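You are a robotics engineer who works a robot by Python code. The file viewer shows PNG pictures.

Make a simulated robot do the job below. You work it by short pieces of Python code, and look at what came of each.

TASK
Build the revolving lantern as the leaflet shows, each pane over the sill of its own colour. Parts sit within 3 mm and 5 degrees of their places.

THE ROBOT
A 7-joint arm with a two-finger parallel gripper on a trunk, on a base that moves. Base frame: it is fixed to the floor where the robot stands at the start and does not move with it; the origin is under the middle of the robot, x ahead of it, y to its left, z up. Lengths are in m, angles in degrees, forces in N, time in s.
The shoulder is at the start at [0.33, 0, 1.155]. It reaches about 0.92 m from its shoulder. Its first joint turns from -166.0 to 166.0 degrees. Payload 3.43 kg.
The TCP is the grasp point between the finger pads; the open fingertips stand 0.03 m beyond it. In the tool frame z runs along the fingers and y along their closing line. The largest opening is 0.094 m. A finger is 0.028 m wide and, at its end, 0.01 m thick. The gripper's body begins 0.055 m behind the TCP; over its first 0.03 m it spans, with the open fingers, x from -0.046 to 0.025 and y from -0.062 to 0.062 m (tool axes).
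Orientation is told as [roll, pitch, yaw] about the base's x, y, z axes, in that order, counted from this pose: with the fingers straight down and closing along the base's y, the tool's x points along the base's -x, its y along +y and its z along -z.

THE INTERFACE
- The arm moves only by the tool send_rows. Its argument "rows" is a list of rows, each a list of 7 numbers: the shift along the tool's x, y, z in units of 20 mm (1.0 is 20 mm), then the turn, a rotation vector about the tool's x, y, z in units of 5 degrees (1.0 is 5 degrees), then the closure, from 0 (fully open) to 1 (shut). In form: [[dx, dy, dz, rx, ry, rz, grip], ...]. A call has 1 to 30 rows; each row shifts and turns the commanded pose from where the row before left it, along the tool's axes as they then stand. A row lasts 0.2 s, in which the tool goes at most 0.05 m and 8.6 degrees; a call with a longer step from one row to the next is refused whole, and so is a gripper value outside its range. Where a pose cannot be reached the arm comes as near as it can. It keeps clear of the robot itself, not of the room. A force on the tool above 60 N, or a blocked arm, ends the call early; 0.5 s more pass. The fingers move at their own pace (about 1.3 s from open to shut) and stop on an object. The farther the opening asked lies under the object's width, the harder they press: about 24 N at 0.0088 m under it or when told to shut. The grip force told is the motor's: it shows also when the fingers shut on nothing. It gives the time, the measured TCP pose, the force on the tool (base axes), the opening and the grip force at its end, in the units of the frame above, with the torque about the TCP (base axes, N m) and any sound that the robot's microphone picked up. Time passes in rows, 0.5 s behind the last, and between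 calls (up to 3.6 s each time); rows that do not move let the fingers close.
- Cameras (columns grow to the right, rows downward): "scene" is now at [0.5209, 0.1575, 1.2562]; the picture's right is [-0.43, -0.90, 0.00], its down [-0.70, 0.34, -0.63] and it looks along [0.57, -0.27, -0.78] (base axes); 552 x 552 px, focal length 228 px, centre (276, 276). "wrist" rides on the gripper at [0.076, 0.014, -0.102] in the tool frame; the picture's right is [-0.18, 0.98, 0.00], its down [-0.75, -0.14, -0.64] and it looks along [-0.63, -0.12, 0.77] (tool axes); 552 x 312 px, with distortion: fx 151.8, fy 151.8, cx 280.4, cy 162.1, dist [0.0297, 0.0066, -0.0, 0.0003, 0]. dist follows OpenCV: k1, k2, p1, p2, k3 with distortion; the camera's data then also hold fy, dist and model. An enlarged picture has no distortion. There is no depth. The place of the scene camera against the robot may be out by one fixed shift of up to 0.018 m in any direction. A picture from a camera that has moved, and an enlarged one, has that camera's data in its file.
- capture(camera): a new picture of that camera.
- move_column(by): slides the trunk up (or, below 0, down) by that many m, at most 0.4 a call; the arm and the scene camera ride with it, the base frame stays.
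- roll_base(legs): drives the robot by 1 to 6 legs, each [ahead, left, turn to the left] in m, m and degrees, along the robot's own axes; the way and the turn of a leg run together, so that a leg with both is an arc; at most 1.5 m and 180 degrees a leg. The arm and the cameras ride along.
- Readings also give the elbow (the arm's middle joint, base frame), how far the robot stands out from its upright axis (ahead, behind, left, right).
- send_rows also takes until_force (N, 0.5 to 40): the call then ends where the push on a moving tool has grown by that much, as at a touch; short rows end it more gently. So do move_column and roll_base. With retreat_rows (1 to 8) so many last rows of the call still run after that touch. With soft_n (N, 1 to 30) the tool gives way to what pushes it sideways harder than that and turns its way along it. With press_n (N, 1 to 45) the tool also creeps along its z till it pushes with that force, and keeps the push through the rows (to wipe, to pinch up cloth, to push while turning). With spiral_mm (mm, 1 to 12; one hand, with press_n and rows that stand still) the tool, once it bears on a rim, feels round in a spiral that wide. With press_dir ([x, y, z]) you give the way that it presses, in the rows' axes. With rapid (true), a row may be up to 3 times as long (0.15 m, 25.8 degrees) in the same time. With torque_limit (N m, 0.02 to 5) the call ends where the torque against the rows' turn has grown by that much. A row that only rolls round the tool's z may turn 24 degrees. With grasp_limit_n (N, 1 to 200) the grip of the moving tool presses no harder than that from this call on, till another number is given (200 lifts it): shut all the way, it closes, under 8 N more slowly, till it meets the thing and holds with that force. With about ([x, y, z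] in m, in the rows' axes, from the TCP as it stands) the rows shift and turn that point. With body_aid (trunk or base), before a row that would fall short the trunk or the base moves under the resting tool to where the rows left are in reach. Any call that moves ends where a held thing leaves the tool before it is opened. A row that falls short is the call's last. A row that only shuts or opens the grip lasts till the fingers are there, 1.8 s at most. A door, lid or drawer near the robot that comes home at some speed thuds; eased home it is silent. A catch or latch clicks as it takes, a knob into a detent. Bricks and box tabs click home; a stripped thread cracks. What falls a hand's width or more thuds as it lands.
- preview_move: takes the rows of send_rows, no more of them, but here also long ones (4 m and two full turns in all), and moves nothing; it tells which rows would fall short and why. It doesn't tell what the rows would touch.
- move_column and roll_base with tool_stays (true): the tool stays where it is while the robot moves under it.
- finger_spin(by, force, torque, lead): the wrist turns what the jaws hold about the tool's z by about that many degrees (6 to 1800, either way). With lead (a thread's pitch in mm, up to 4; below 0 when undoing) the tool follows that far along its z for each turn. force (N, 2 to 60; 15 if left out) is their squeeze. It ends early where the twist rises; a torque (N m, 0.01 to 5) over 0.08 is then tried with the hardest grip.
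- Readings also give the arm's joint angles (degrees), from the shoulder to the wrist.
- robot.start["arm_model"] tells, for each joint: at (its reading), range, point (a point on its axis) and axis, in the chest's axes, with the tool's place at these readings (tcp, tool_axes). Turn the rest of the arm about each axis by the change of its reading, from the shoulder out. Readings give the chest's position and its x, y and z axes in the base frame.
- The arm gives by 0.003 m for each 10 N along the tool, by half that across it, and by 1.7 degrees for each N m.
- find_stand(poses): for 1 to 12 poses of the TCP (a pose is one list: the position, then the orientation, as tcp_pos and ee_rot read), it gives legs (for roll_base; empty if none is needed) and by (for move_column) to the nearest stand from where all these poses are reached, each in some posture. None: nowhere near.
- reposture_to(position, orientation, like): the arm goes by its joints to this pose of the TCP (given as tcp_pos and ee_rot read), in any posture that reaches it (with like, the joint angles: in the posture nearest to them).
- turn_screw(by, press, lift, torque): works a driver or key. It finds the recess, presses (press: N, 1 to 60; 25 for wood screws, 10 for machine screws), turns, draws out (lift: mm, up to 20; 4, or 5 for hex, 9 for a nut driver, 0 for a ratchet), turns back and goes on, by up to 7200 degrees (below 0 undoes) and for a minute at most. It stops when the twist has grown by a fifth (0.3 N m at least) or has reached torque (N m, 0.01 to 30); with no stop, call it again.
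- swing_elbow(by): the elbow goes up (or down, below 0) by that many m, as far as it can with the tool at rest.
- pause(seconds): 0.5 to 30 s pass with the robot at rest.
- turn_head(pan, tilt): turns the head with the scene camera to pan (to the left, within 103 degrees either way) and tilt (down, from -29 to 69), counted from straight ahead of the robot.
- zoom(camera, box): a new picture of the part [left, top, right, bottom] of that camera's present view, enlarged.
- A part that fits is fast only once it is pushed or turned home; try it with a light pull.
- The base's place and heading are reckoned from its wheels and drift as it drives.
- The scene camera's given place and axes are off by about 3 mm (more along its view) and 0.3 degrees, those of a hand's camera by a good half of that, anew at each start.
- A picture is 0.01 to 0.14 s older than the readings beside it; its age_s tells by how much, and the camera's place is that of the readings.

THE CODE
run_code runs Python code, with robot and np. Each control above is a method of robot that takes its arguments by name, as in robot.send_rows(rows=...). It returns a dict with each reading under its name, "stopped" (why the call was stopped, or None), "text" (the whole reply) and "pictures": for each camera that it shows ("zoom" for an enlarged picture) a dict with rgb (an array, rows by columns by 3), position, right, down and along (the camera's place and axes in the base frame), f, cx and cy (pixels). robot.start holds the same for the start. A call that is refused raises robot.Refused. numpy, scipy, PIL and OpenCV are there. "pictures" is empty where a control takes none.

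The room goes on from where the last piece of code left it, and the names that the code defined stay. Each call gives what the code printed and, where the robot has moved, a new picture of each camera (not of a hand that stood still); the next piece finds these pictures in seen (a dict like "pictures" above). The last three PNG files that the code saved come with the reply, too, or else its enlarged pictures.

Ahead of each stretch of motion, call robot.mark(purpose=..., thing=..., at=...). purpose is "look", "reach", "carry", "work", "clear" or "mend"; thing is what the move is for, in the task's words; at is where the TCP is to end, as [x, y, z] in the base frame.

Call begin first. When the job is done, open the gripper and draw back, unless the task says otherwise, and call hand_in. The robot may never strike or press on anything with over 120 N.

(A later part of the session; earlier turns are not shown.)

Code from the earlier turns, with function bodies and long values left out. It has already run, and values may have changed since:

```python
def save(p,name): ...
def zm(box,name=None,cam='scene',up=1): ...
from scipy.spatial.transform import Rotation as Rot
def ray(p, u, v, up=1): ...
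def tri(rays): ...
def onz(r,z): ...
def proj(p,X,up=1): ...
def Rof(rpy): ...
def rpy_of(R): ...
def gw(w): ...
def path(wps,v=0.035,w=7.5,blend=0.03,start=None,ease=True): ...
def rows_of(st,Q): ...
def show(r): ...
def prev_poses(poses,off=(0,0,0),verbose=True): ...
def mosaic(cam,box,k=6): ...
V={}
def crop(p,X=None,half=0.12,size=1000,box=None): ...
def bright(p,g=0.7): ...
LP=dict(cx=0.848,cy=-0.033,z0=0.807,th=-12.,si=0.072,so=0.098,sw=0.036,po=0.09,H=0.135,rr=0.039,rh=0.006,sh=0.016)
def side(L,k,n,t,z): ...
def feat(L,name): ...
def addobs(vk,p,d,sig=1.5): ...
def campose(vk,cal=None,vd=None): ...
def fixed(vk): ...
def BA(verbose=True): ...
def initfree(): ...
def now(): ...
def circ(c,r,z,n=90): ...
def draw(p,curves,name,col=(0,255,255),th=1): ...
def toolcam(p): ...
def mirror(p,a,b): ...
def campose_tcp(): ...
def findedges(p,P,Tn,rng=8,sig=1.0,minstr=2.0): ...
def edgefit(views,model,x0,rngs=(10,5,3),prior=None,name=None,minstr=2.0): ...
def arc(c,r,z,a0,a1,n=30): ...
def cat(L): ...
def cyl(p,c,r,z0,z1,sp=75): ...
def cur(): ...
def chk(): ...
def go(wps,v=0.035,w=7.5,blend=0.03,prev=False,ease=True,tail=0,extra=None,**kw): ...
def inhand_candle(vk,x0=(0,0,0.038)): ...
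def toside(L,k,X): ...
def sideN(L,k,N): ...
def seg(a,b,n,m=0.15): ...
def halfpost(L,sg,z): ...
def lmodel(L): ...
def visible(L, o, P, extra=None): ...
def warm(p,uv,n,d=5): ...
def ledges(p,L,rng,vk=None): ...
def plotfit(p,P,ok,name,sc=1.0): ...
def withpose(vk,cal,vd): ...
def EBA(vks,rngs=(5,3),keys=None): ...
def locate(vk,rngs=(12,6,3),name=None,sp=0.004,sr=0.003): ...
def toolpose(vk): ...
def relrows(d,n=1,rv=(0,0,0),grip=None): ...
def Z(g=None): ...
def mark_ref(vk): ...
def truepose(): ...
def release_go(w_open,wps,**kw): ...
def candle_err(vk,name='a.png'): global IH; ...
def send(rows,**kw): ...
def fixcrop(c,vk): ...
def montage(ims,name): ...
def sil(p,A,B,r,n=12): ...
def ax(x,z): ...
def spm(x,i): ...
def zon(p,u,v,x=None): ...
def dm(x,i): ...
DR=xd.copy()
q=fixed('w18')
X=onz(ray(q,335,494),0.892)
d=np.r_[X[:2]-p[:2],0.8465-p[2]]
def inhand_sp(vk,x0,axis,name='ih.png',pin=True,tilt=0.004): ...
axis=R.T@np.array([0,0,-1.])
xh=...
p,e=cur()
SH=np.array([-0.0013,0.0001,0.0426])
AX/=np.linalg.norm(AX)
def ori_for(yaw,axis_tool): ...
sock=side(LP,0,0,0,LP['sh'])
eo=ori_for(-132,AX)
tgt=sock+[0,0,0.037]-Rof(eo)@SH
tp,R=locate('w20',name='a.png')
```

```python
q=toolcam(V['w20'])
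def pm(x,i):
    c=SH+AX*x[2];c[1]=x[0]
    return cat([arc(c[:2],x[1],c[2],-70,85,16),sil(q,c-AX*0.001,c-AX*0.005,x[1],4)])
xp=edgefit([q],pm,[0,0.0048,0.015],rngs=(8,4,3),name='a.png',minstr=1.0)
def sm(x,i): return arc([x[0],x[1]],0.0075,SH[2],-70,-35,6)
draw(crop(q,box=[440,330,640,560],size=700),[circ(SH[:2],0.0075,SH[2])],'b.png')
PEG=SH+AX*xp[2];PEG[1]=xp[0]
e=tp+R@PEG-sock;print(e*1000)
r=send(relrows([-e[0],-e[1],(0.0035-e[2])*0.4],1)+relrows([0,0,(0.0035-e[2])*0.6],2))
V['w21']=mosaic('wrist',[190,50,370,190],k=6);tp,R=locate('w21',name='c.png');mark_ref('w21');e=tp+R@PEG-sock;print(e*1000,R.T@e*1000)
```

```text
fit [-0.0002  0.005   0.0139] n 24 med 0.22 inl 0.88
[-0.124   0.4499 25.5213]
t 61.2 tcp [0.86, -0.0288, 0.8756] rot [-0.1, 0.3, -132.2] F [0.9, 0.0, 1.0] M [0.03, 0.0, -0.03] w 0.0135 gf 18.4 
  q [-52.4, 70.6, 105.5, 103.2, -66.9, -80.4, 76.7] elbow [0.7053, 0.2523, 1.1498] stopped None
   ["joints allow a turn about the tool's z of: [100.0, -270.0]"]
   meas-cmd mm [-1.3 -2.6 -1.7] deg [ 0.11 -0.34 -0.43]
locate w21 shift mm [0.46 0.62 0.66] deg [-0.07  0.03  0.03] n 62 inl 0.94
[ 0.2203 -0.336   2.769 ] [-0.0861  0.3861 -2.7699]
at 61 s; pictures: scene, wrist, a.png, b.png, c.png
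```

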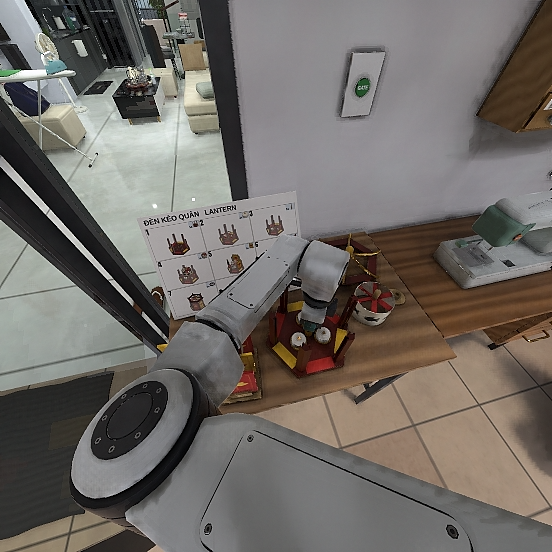

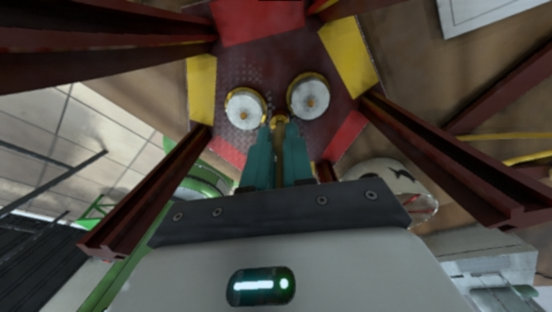

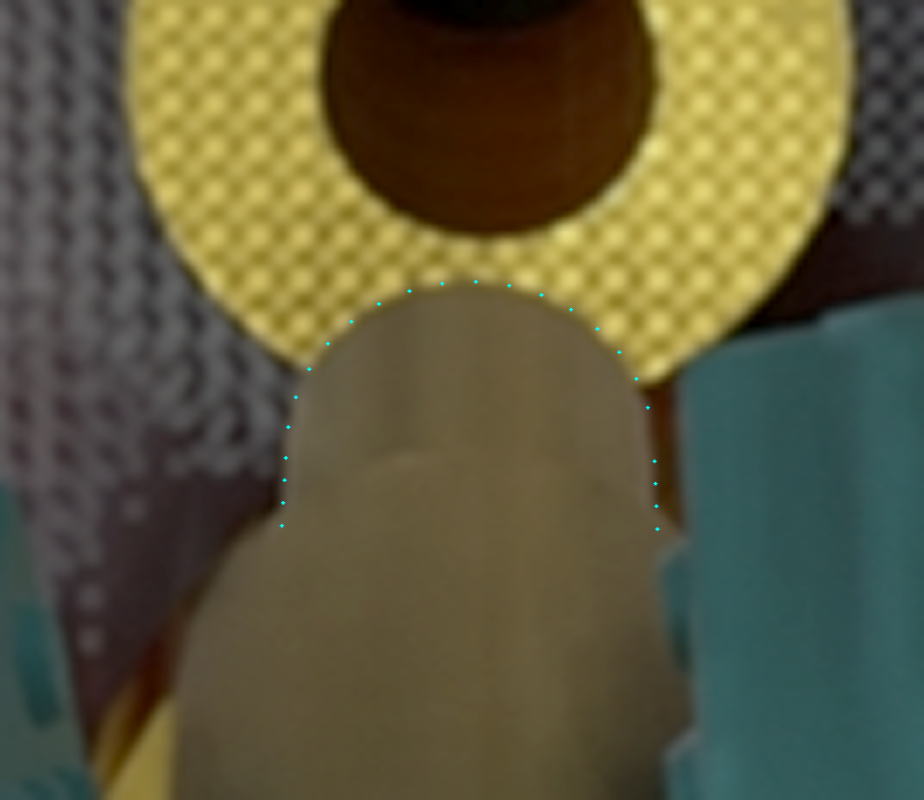

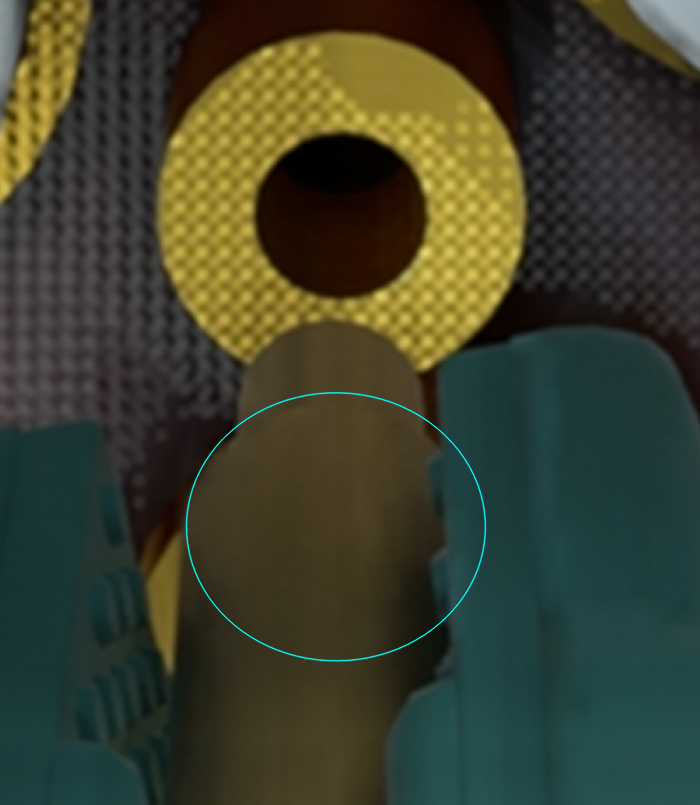

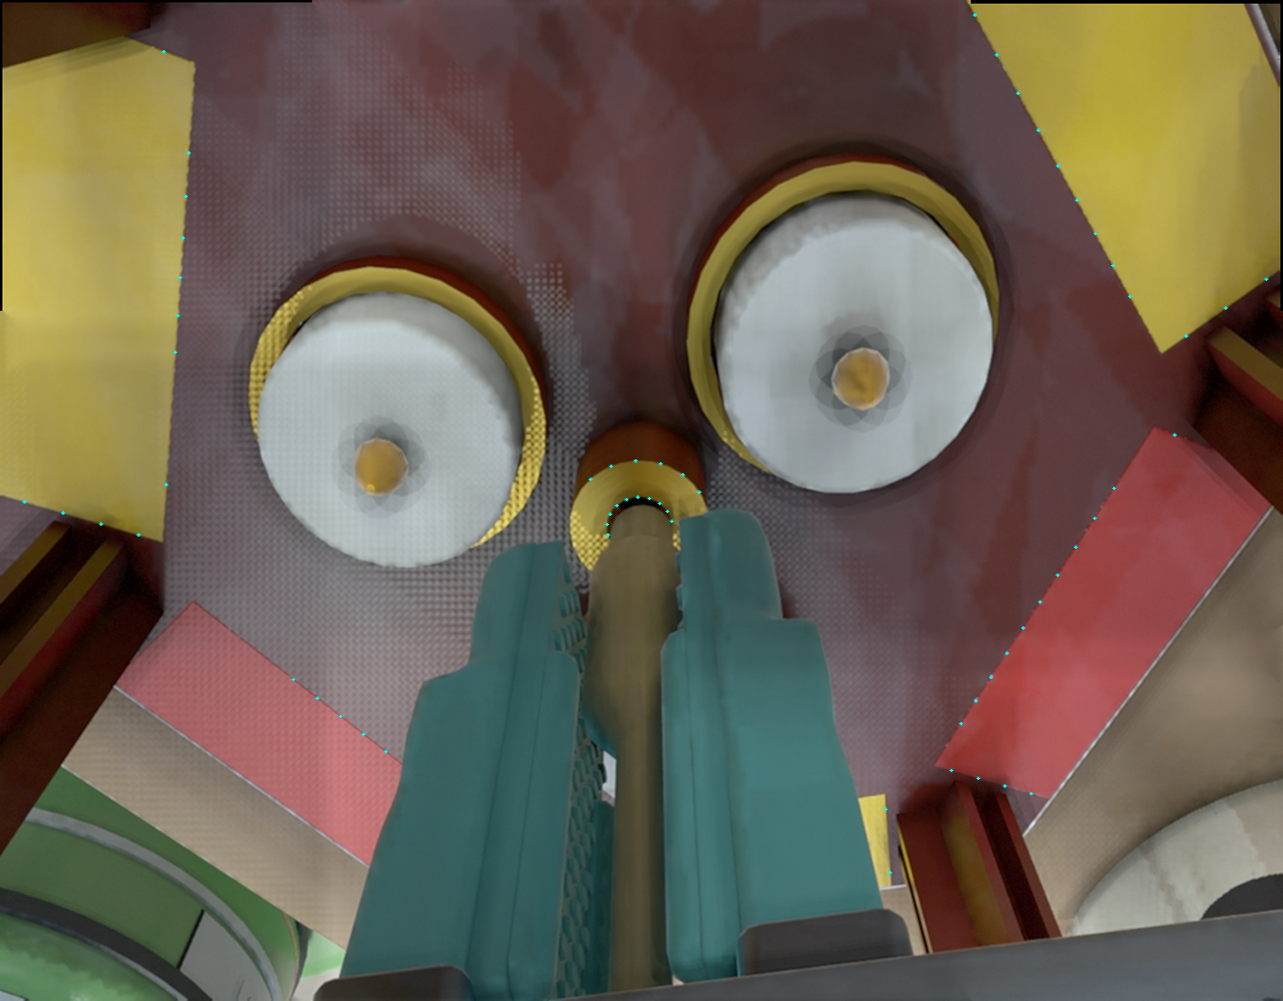

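```python
SH=np.array([-0.0019,0.0,0.0426]);PEG=np.array([-0.002,-0.0002,0.0576]);e=tp+R@PEG-sock;print(e*1000)
r=send(relrows([-e[0],-e[1],-0.0005],1)+relrows([0,0,-0.004],2)+relrows([0,0,-0.014],4),until_force=4)
V['w22']=mosaic('wrist',[190,50,370,190],k=6);tp,R=locate('w22',name='c.png');mark_ref('w22');e=tp+R@PEG-sock;print(e*1000,R.T@e*1000)
```

```text
[-0.1942 -0.7284  1.6214]
t 63.3 tcp [0.8606, -0.0271, 0.8595] rot [-0.1, 0.3, -132.2] F [0.7, 0.6, 2.2] M [-0.03, 0.01, -0.01] w 0.0135 gf 19.2 
  q [-52.5, 69.2, 106.6, 101.7, -65.6, -79.2, 77.5] elbow [0.7011, 0.2497, 1.1417] stopped stopped in row 7: the force on the tool changed by as much as was asked; the commanded pose now lies on the row's line, as far along as the tool got
   ["joints allow a turn about the tool's z of: [100.0, -280.0]", "stopped in row 7: the force on the tool changed by as much as was asked; the commanded pose now lies on the row's line, as far along as the tool got"]
   meas-cmd mm [-0.8 -2.8 -1.7] deg [ 0.   -0.27 -0.5 ]
locate w22 shift mm [-0.72  0.98  0.67] deg [-0.01 -0.11  0.07] n 48 inl 0.98
[ -0.385    0.1324 -14.7121] [-0.2442 -0.381  14.7108]
at 63 s; pictures: scene, wrist, c.png
```

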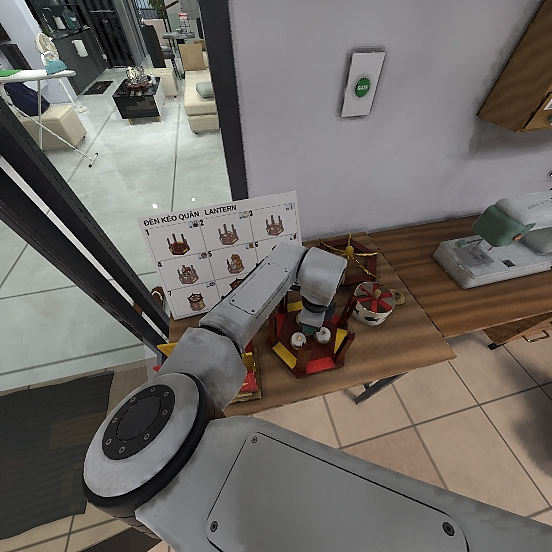

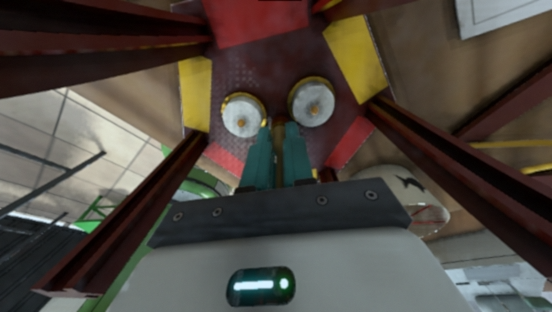

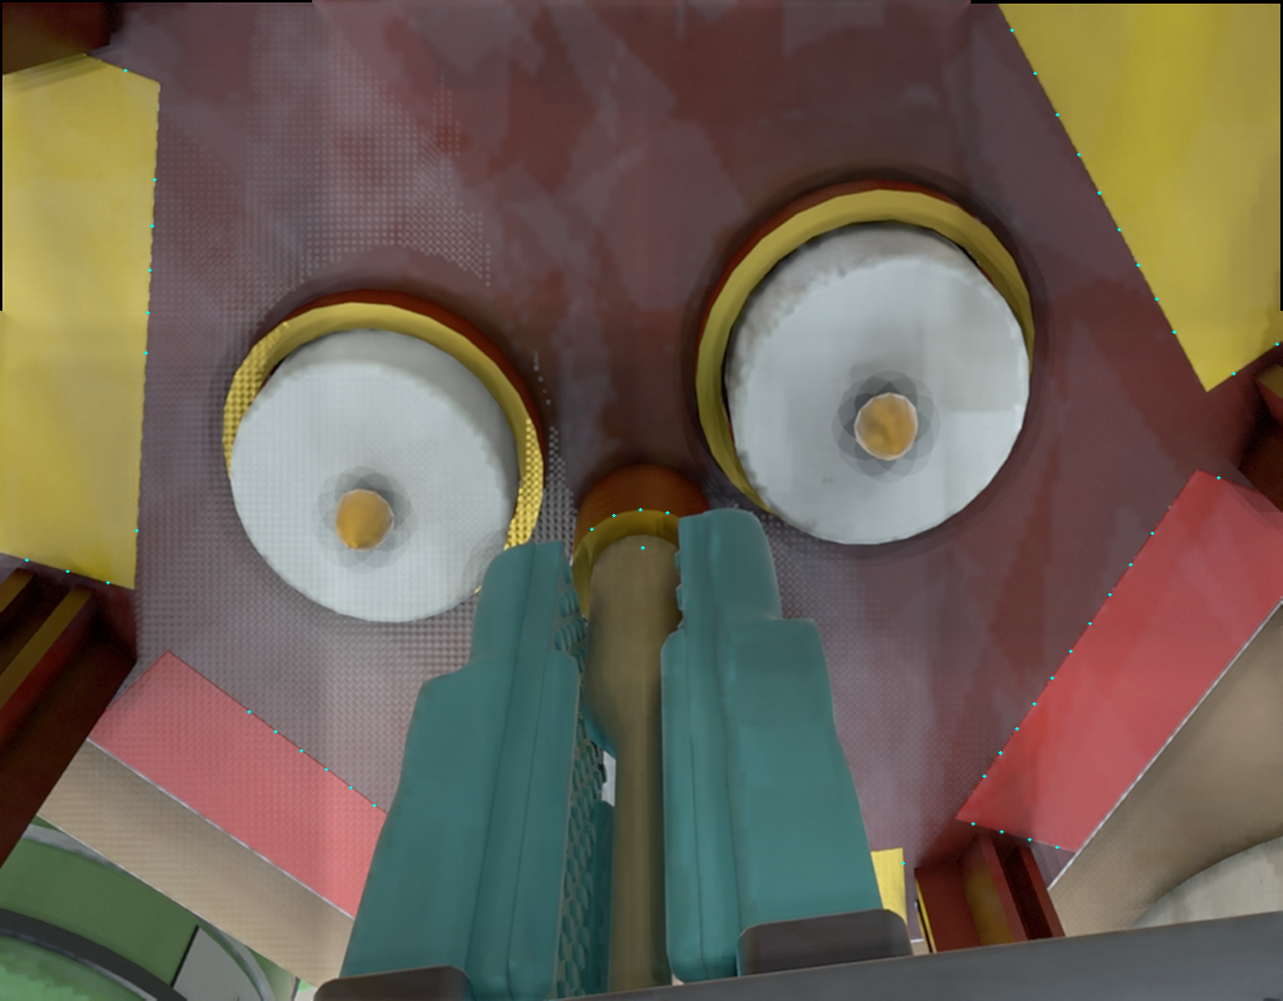

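```python
r=send(relrows([0,0,-0.005],3),until_force=11)
V['w23']=mosaic('wrist',[190,50,370,190],k=6);tp,R=locate('w23');mark_ref('w23');e=tp+R@PEG-sock;print(e*1000,R.T@e*1000)
montage([bright(crop(V[k],box=[440,330,640,560],size=600))['rgb'] for k in('w22','w23')],'a.png')
```

```text
t 64.7 tcp [0.8606, -0.027, 0.8595] rot [0.0, 0.3, -132.2] F [1.1, -0.2, 1.6] M [-0.04, -0.03, 0.0] w 0.0135 gf 18.8 
  q [-52.6, 69.2, 106.6, 101.8, -65.5, -79.2, 77.5] elbow [0.6984, 0.2493, 1.1413] stopped stopped in row 3: the force on the tool changed by as much as was asked; the commanded pose now lies on the row's line, as far along as the tool got
   ["joints allow a turn about the tool's z of: [100.0, -280.0]", "stopped in row 3: the force on the tool changed by as much as was asked; the commanded pose now lies on the row's line, as far along as the tool got"]
   meas-cmd mm [-0.8 -2.7 -1.7] deg [ 0.  -0.3 -0.5]
locate w23 shift mm [-0.79  1.06  0.73] deg [-0.02 -0.14  0.1 ] n 47 inl 1.0
[ -0.3761   0.2549 -14.7127] [-0.1551 -0.4696 14.7114]
at 65 s; pictures: scene, wrist, a.png
```

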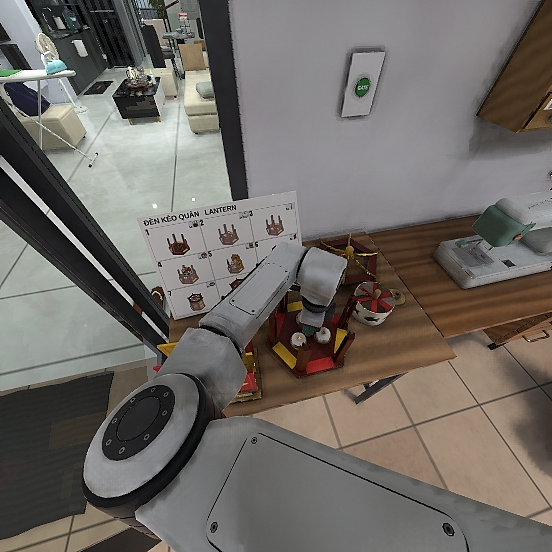

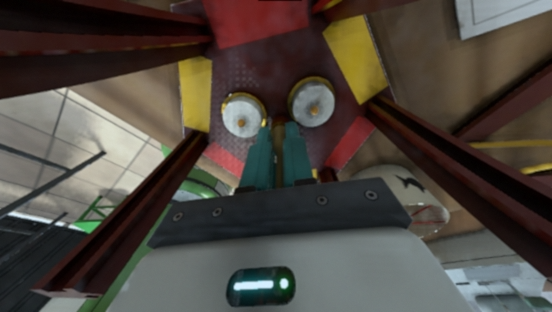

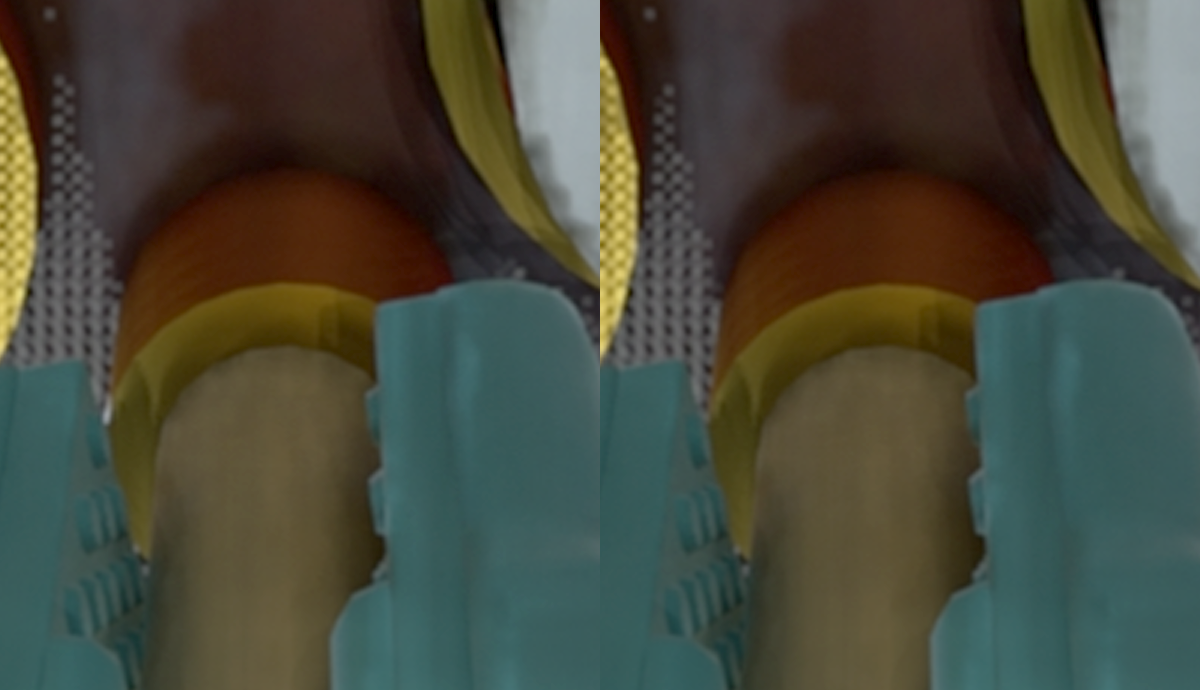

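```python
p,e=cur()
robot.mark(purpose='reach',thing='drum',at=[float(DR[0]),float(DR[1]),0.886])
r=release_go(0.032,[([p[0],p[1],0.995],[0,0,-132]),([DR[0],DR[1],0.995],[0,0,-132],gw(0.036)),([DR[0],DR[1],0.905],[0,0,-132])],blend=[0.03,0.05],tail=0)
V['w24']=mosaic('wrist',[190,30,370,200],k=6)
q=fixed('w24')
def dm(x,i): return cat([arc(x[:2],0.0549,x[2],48-180-50,48+180-170,60),arc(x[:2],0.0549,x[2],48-60,48+60,30),arc(x[:2],0.008,x[2]+0.0257,0,340,18)])
save(bright(q),'a.png')
V['s5']=mosaic('scene',[265,280,357,372]);save(bright(V['s5']),'b.png')
```

```text
t 68.8 tcp [0.8545, -0.2389, 0.9052] rot [0.0, 0.0, -131.9] F [-0.9, -0.6, -0.2] M [-0.01, 0.0, 0.01] w 0.0359 gf 0.1 
  q [-20.2, 69.9, 97.1, 93.4, -69.4, -84.6, 56.4] elbow [0.8015, 0.0832, 1.1558] stopped None
   ["joints allow a turn about the tool's z of: [120.0, -250.0]"]
   meas-cmd mm [-4.2 -2.2 -1. ] deg [-0.03 -0.25 -0.4 ]
pose [ 0.8537 -0.2395  0.9058] [  -0.02   -0.06 -131.91]
   err mm [-1.3  0.5  0.8]
at 69 s; pictures: scene, wrist, a.png, b.png
```

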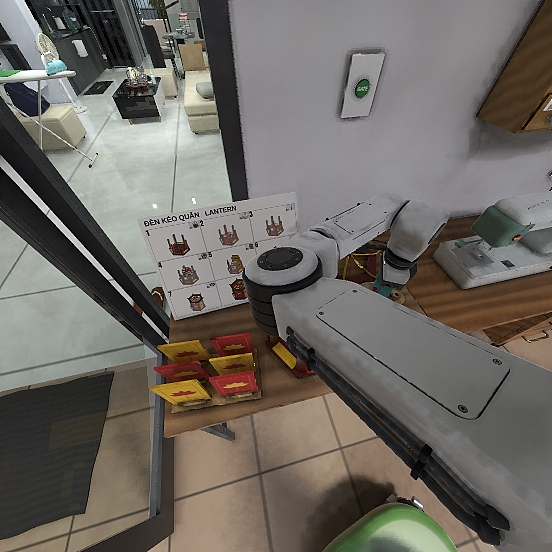

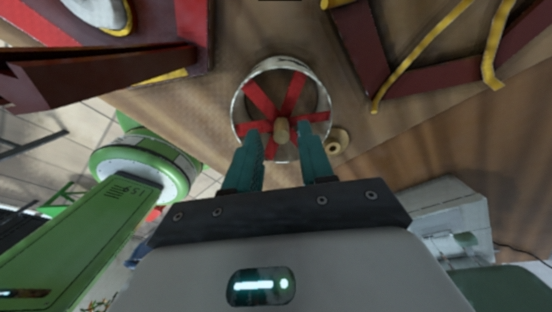

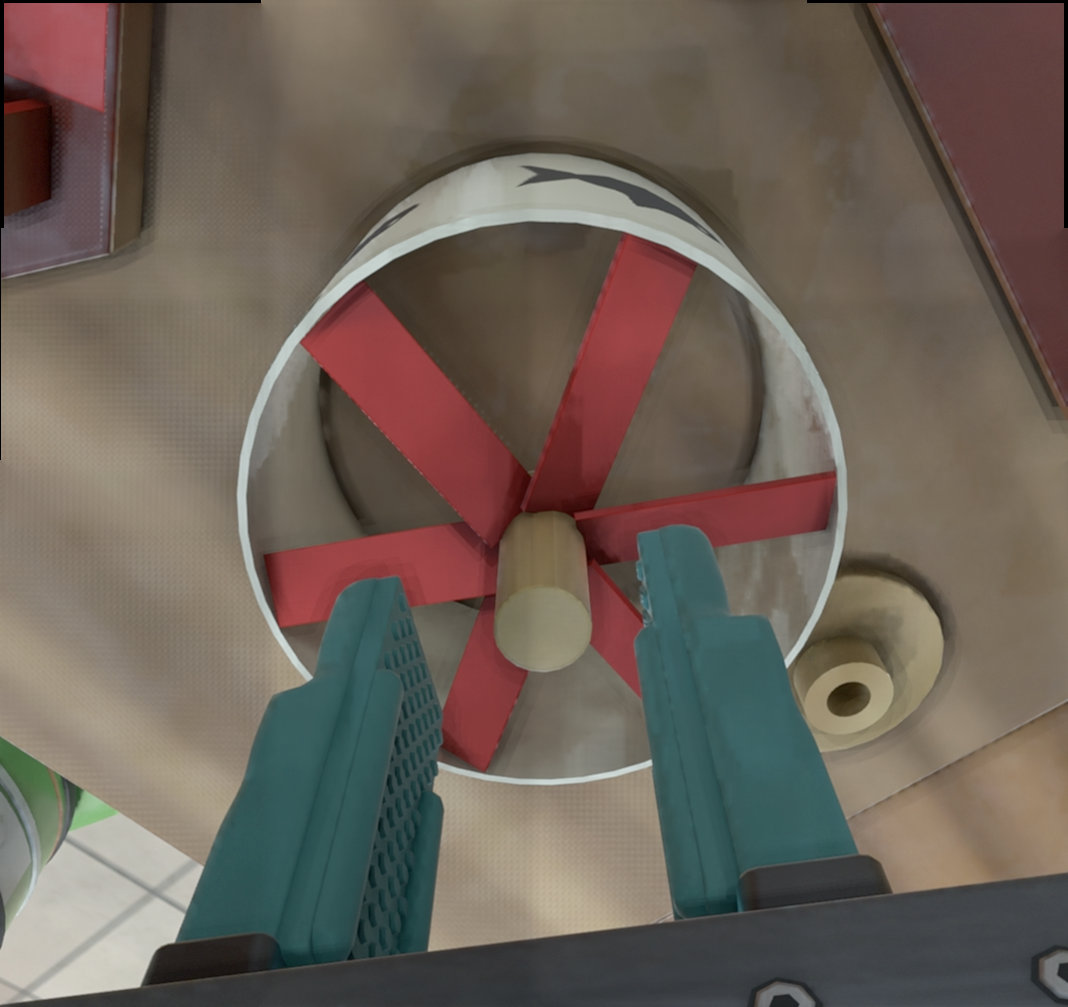

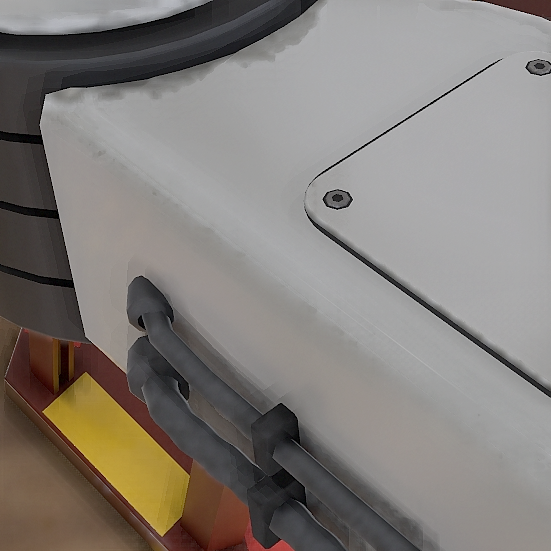

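```python
def inhand_drum(vk,x0,name='ih.png',rngs=(10,5,3),hub=True,bottom=True):
    q=toolcam(V[vk])
    def m(x,i):
        L=[arc((0,0),0.0550,0.0257,-115,115,50),arc((0,0),0.0535,0.0257,-115,115,50),arc((0,0),0.0550,0.0257,172,190,5)]
        if bottom: L.append(arc((0,0),0.055,0.0957,-22,40,20))
        if hub: L.append(arc((0,0),0.008,0,130,230,8))
        P,T=cat(L);Rr=Rot.from_rotvec([-x[4],x[3],0]).as_matrix();return P@Rr.T+x[:3],T@Rr.T
    return edgefit([q],m,x0,rngs=rngs,name=name,minstr=1.5)
p,e=cur();R=Rof(e);h0=R.T@(np.r_[DR[:2],0.877]-p);print(h0)
xd=inhand_drum('w24',[*h0,0,0],name='a.png')
X=p+R@xd[:3];print(X)
d=X+[0,0,0.009]-p
r=send(relrows([d[0],d[1],d[2]*0.4],1,grip=gw(0.03))+relrows([0,0,d[2]*0.6],1,grip=gw(0.028))+Z(gw(0.028))+Z(gw(0.006)),grasp_limit_n=18);chk()
V['h5']=mosaic('wrist',[190,30,370,200],k=6);xd=inhand_drum('h5',[0,0,0.009,xd[3],xd[4]],rngs=(14,6,3))
```

```text
[0.0005 0.0013 0.0288]
fit [-0.0001  0.0015  0.0286  0.0018  0.0006] n 128 med 0.25 inl 0.97
[ 0.8547 -0.2406  0.8772]
t 70.3 tcp [0.8556, -0.2394, 0.8866] rot [-0.1, 0.0, -132.0] F [0.3, -0.3, 0.6] M [-0.01, 0.0, 0.02] w 0.015 gf 15.6 
  q [-19.9, 68.3, 98.0, 91.4, -68.0, -83.2, 57.5] elbow [0.797, 0.0794, 1.1445] stopped None
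   ['mean force: [-0.13, 0.03, 0.06]', "joints allow a turn about the tool's z of: [120.0, -250.0]"]
   meas-cmd mm [-2.9 -1.1 -1.3] deg [ 0.03 -0.26 -0.52]
pose [ 0.856  -0.2394  0.8858] [  -0.05   -0.   -132.02]
fit [-0.0009 -0.0002  0.009   0.0013  0.0009] n 124 med 0.25 inl 0.94
at 70 s; pictures: scene, wrist, a.png, ih.png
```

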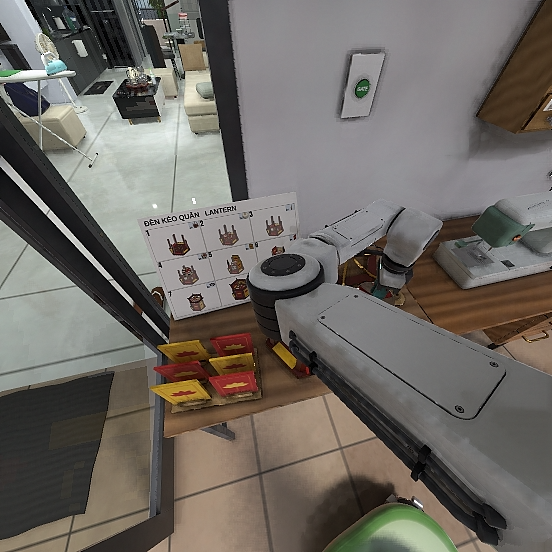

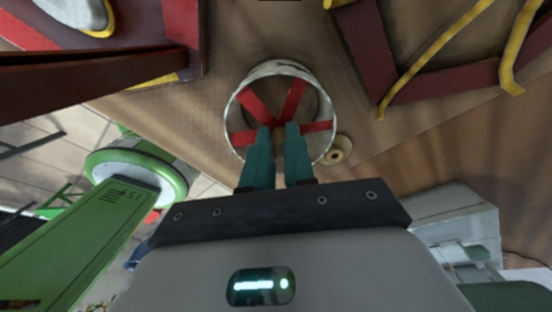

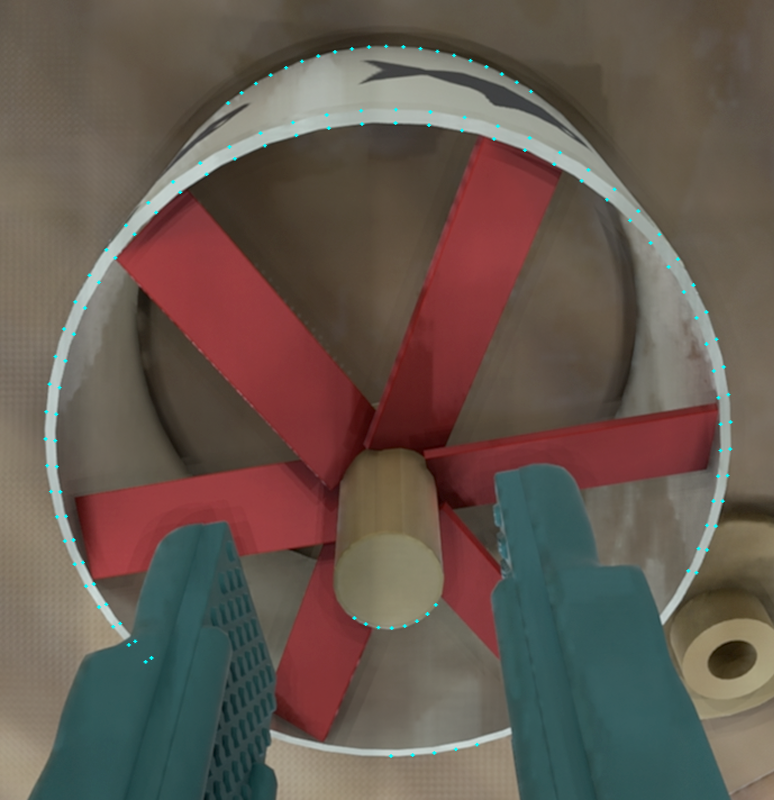

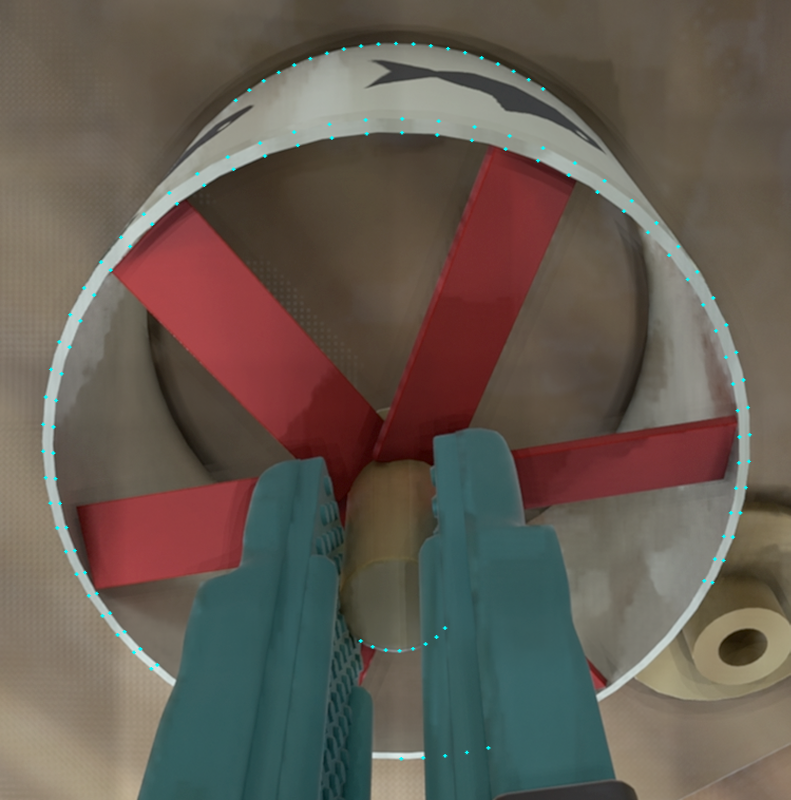

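```python
p,e=cur();HUB=xd[:3].copy();AXD=np.array([xd[3],xd[4],1.]);AXD/=np.linalg.norm(AXD)
eo=ori_for(-132,AXD);ctr=side(LP,0,0,0,0)
tgt=np.r_[ctr[:2],0.985]-Rof(eo)@HUB;print(tgt)
robot.mark(purpose='carry',thing='drum',at=[float(tgt[0]),float(tgt[1]),0.92])
r=go([([p[0],p[1],1.072],eo),([tgt[0],tgt[1],1.072],eo),(tgt,eo)],blend=[0.055,0.035],v=0.032)
V['w25']=mosaic('wrist',[130,10,430,200],k=5);tp,R=locate('w25',name='a.png');mark_ref('w25')
xd=inhand_drum('w25',xd,rngs=(5,3))
V['s6']=mosaic('scene',[265,250,365,372]);save(bright(V['s6']),'b.png')
```

```text
[ 0.8611 -0.0285  0.994 ]
t 74.1 tcp [0.8613, -0.0282, 0.9947] rot [-0.1, 0.0, -132.0] F [0.5, -0.4, -0.4] M [-0.02, 0.03, -0.01] w 0.015 gf 15.8 
  q [-53.0, 76.2, 92.8, 110.5, -76.2, -92.3, 74.4] elbow [0.7069, 0.2654, 1.1947] stopped None
   ["joints allow a turn about the tool's z of: [100.0, -250.0]"]
   meas-cmd mm [-0.4 -0.4 -1.9] deg [ 0.12 -0.31 -0.55]
pose [ 0.8622 -0.0277  0.9933] [  -0.07    0.02 -132.04]
   err mm [ 1.1  0.8 -0.7]
locate w25 shift mm [ 0.1  -0.41 -0.25] deg [-0.04  0.1   0.07] n 176 inl 0.97
fit [-0.0009 -0.0002  0.009   0.0019  0.0001] n 126 med 0.26 inl 0.95
at 74 s; pictures: scene, wrist, a.png, ih.png, b.png
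```

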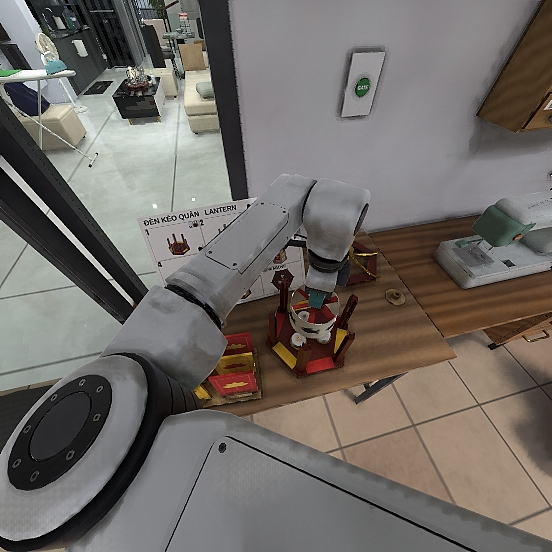

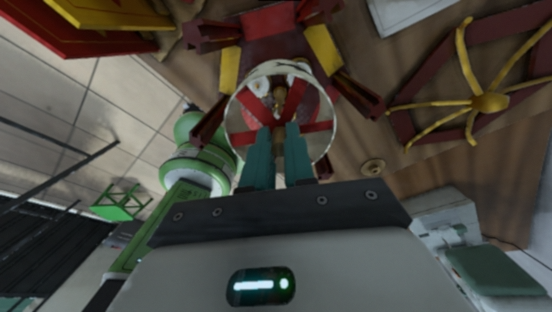

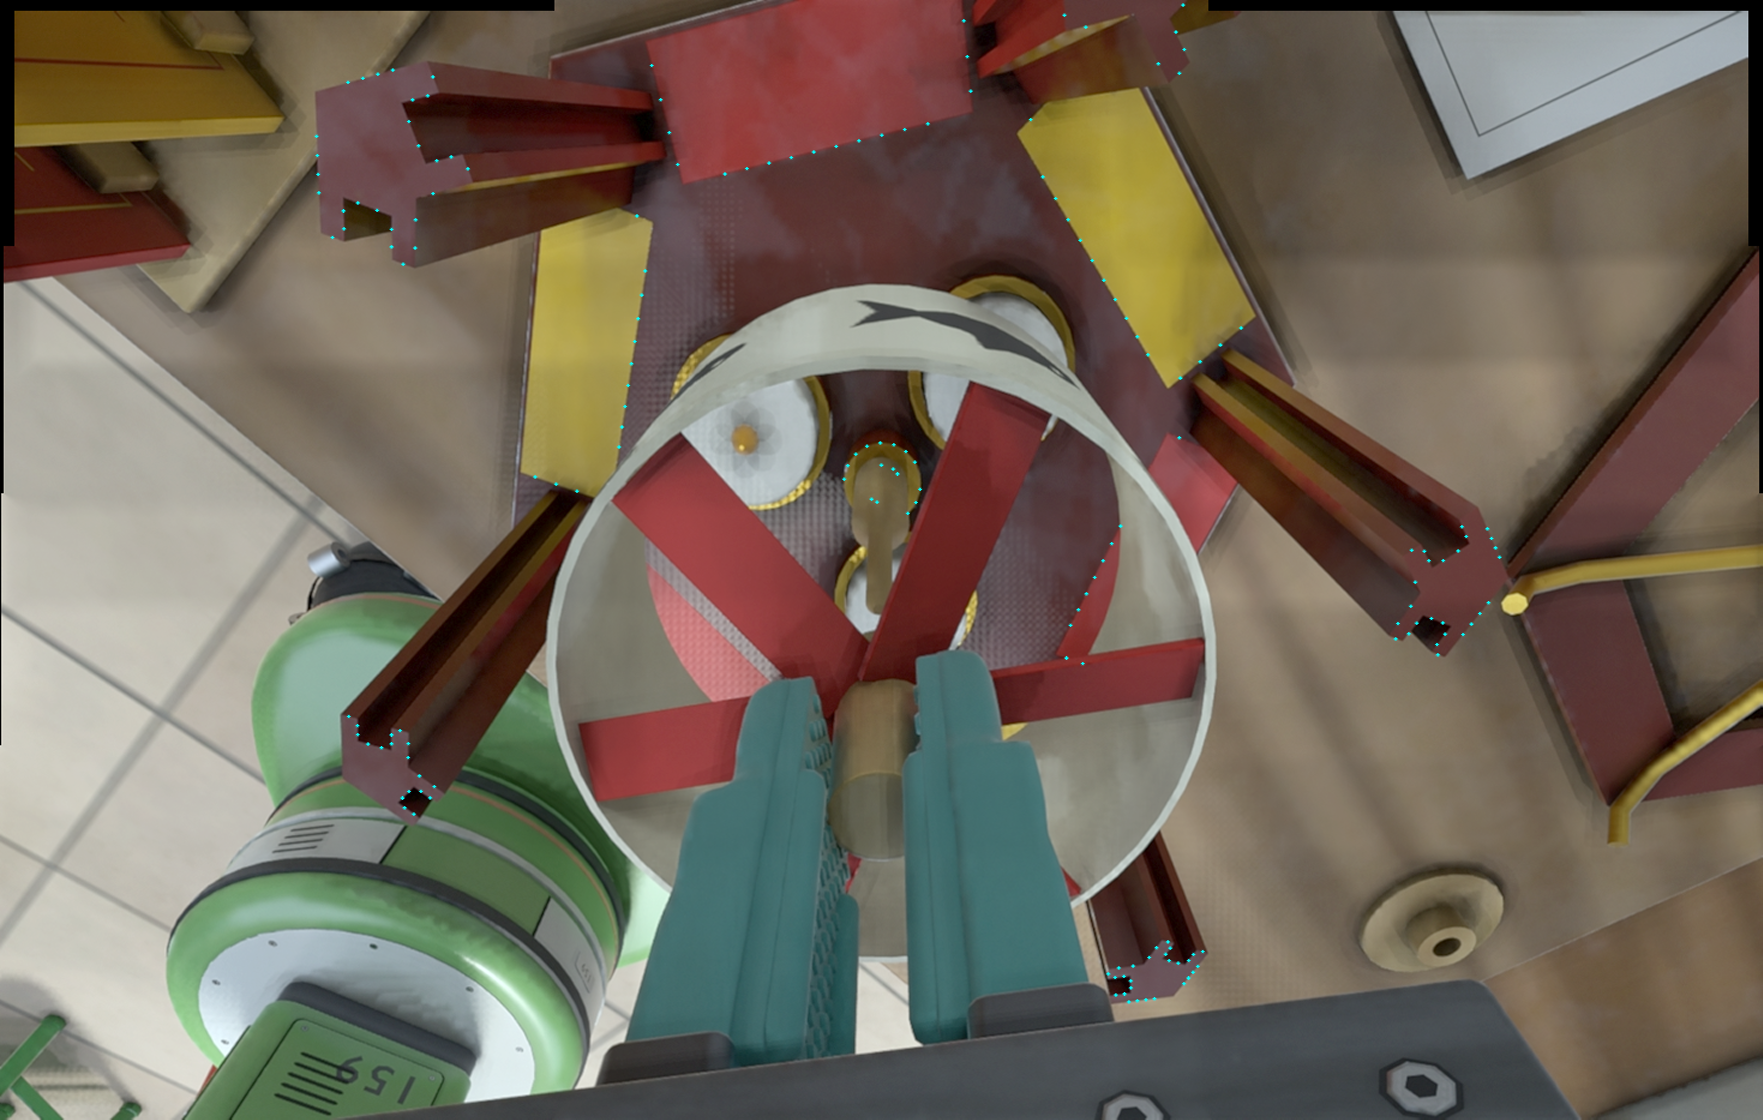

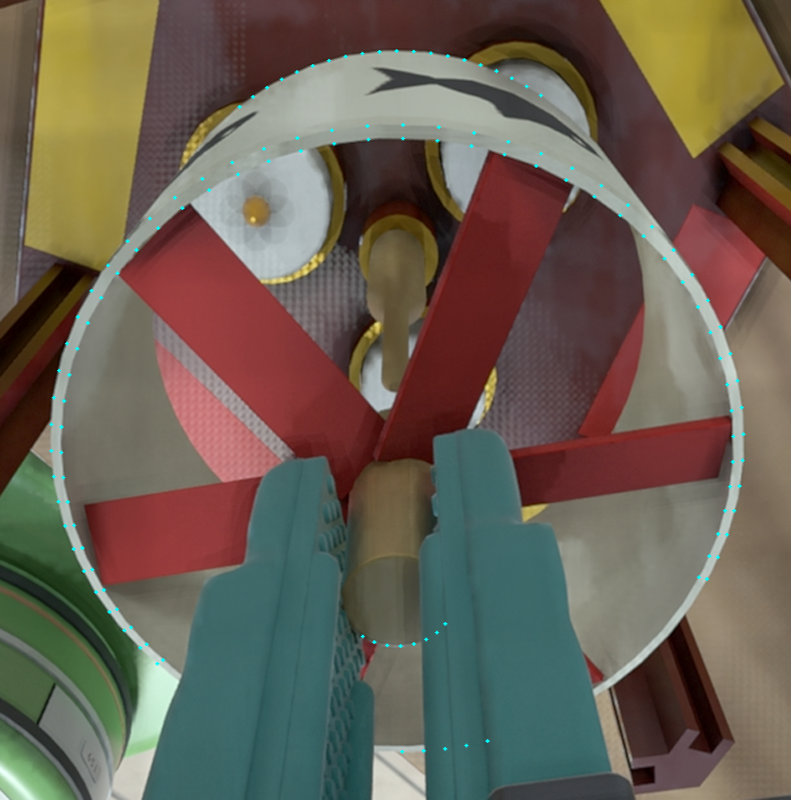

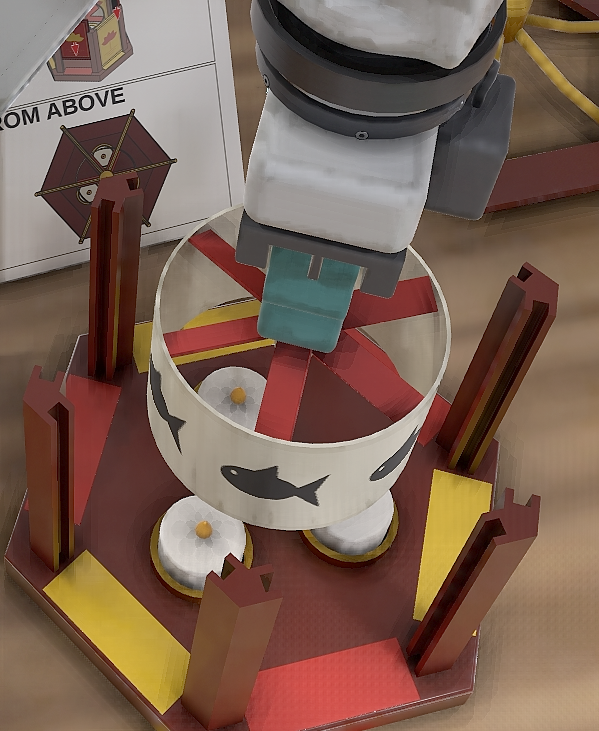

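```python
q=fixed('w25')
def pm(x,i): return sil(q,np.r_[x[:2],0.875],np.r_[x[:2],0.897],0.00305,10)
tipx=onz(ray(q,878/1.2,606/1.2),0.9065);print('tip-ctr',(tipx-ctr)*1000)
FUN=xd[:3]+0.05*np.array([xd[3],xd[4],1.]);e=tp+R@FUN-ctr;print('funnel',e*1000)
r=send(relrows([-e[0],-e[1],-0.012],1)+relrows([0,0,-0.010],1))
V['w26']=mosaic('wrist',[130,10,430,200],k=5);tp,R=locate('w26');mark_ref('w26');e=tp+R@FUN-ctr;print('funnel',e*1000)
save(bright(crop(V['w26'],box=[620,350,860,650],size=700)),'a.png')
```

```text
tip-ctr [  0.329    0.7926 105.0002]
funnel [  1.0379   0.3369 132.6612]
t 74.9 tcp [0.8607, -0.029, 0.9718] rot [-0.1, -0.1, -131.9] F [0.1, 0.5, -0.3] M [-0.02, 0.0, 0.0] w 0.015 gf 16.2 
  q [-53.2, 74.5, 94.7, 109.8, -73.9, -91.0, 74.8] elbow [0.7087, 0.2603, 1.179] stopped None
   ["joints allow a turn about the tool's z of: [100.0, -260.0]"]
   meas-cmd mm [ 0.2 -2.4 -1.2] deg [ 0.02 -0.2  -0.39]
locate w26 shift mm [-0.51  0.88 -0.03] deg [ 0.02  0.01 -0.06] n 143 inl 0.98
funnel [ -0.1149  -0.5975 111.4355]
at 75 s; pictures: scene, wrist, a.png
```

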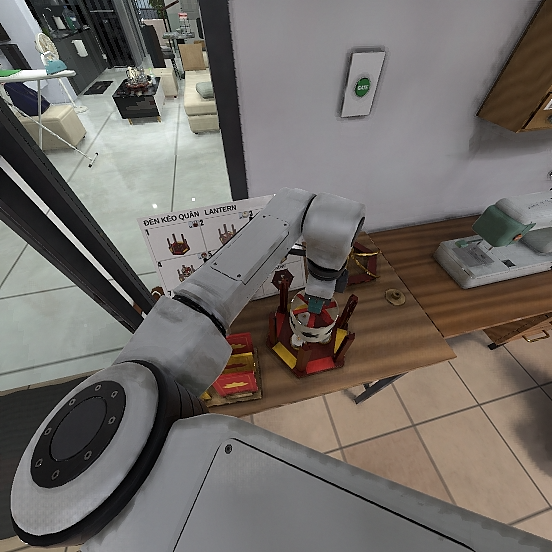

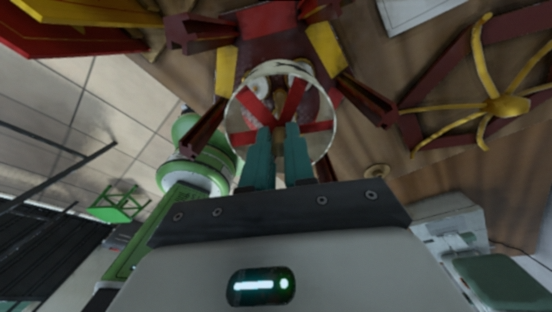

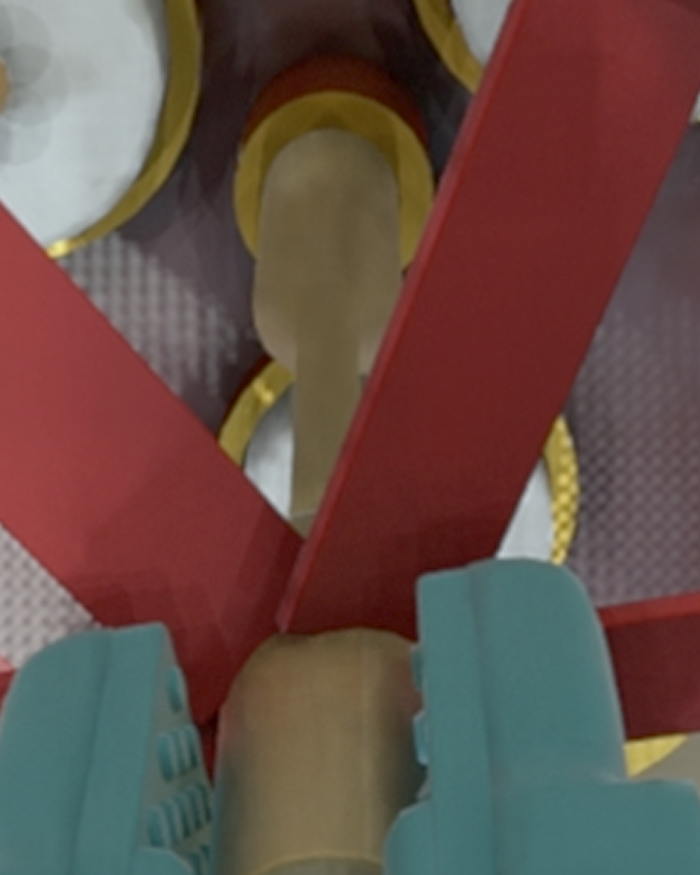

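```python
r=send(relrows([0.0002,0.0008,-0.004],1)+relrows([0,0,-0.042],9),until_force=3.5)
V['w27']=mosaic('wrist',[130,10,430,200],k=5);tp,R=locate('w27',name='a.png');mark_ref('w27')
xd=inhand_drum('w27',xd,rngs=(6,3),name=None);print('hub top',(tp+R@xd[:3]-ctr)*1000)
V['s7']=mosaic('scene',[265,280,357,372]);save(bright(V['s7']),'b.png')
```

```text
t 77.3 tcp [0.8604, -0.0293, 0.9381] rot [-0.1, 0.0, -131.9] F [-0.8, 0.3, 1.4] M [0.03, 0.03, 0.01] w 0.015 gf 16.3 
  q [-53.4, 72.3, 98.3, 108.0, -70.7, -88.0, 75.7] elbow [0.6989, 0.2609, 1.1679] stopped stopped in row 9: the force on the tool changed by as much as was asked; the commanded pose now lies on the row's line, as far along as the tool got
   ["joints allow a turn about the tool's z of: [100.0, -260.0]", "stopped in row 9: the force on the tool changed by as much as was asked; the commanded pose now lies on the row's line, as far along as the tool got"]
   meas-cmd mm [-1.4 -2.1 -1.2] deg [ 0.06 -0.32 -0.51]
locate w27 shift mm [ 0.3  -0.    0.49] deg [0.02 0.11 0.05] n 125 inl 0.97
fit [-0.0008 -0.0002  0.009   0.0018  0.0013] n 125 med 0.22 inl 0.95
hub top [ -0.8355  -0.5546 127.9977]
at 77 s; pictures: scene, wrist, a.png, b.png
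```

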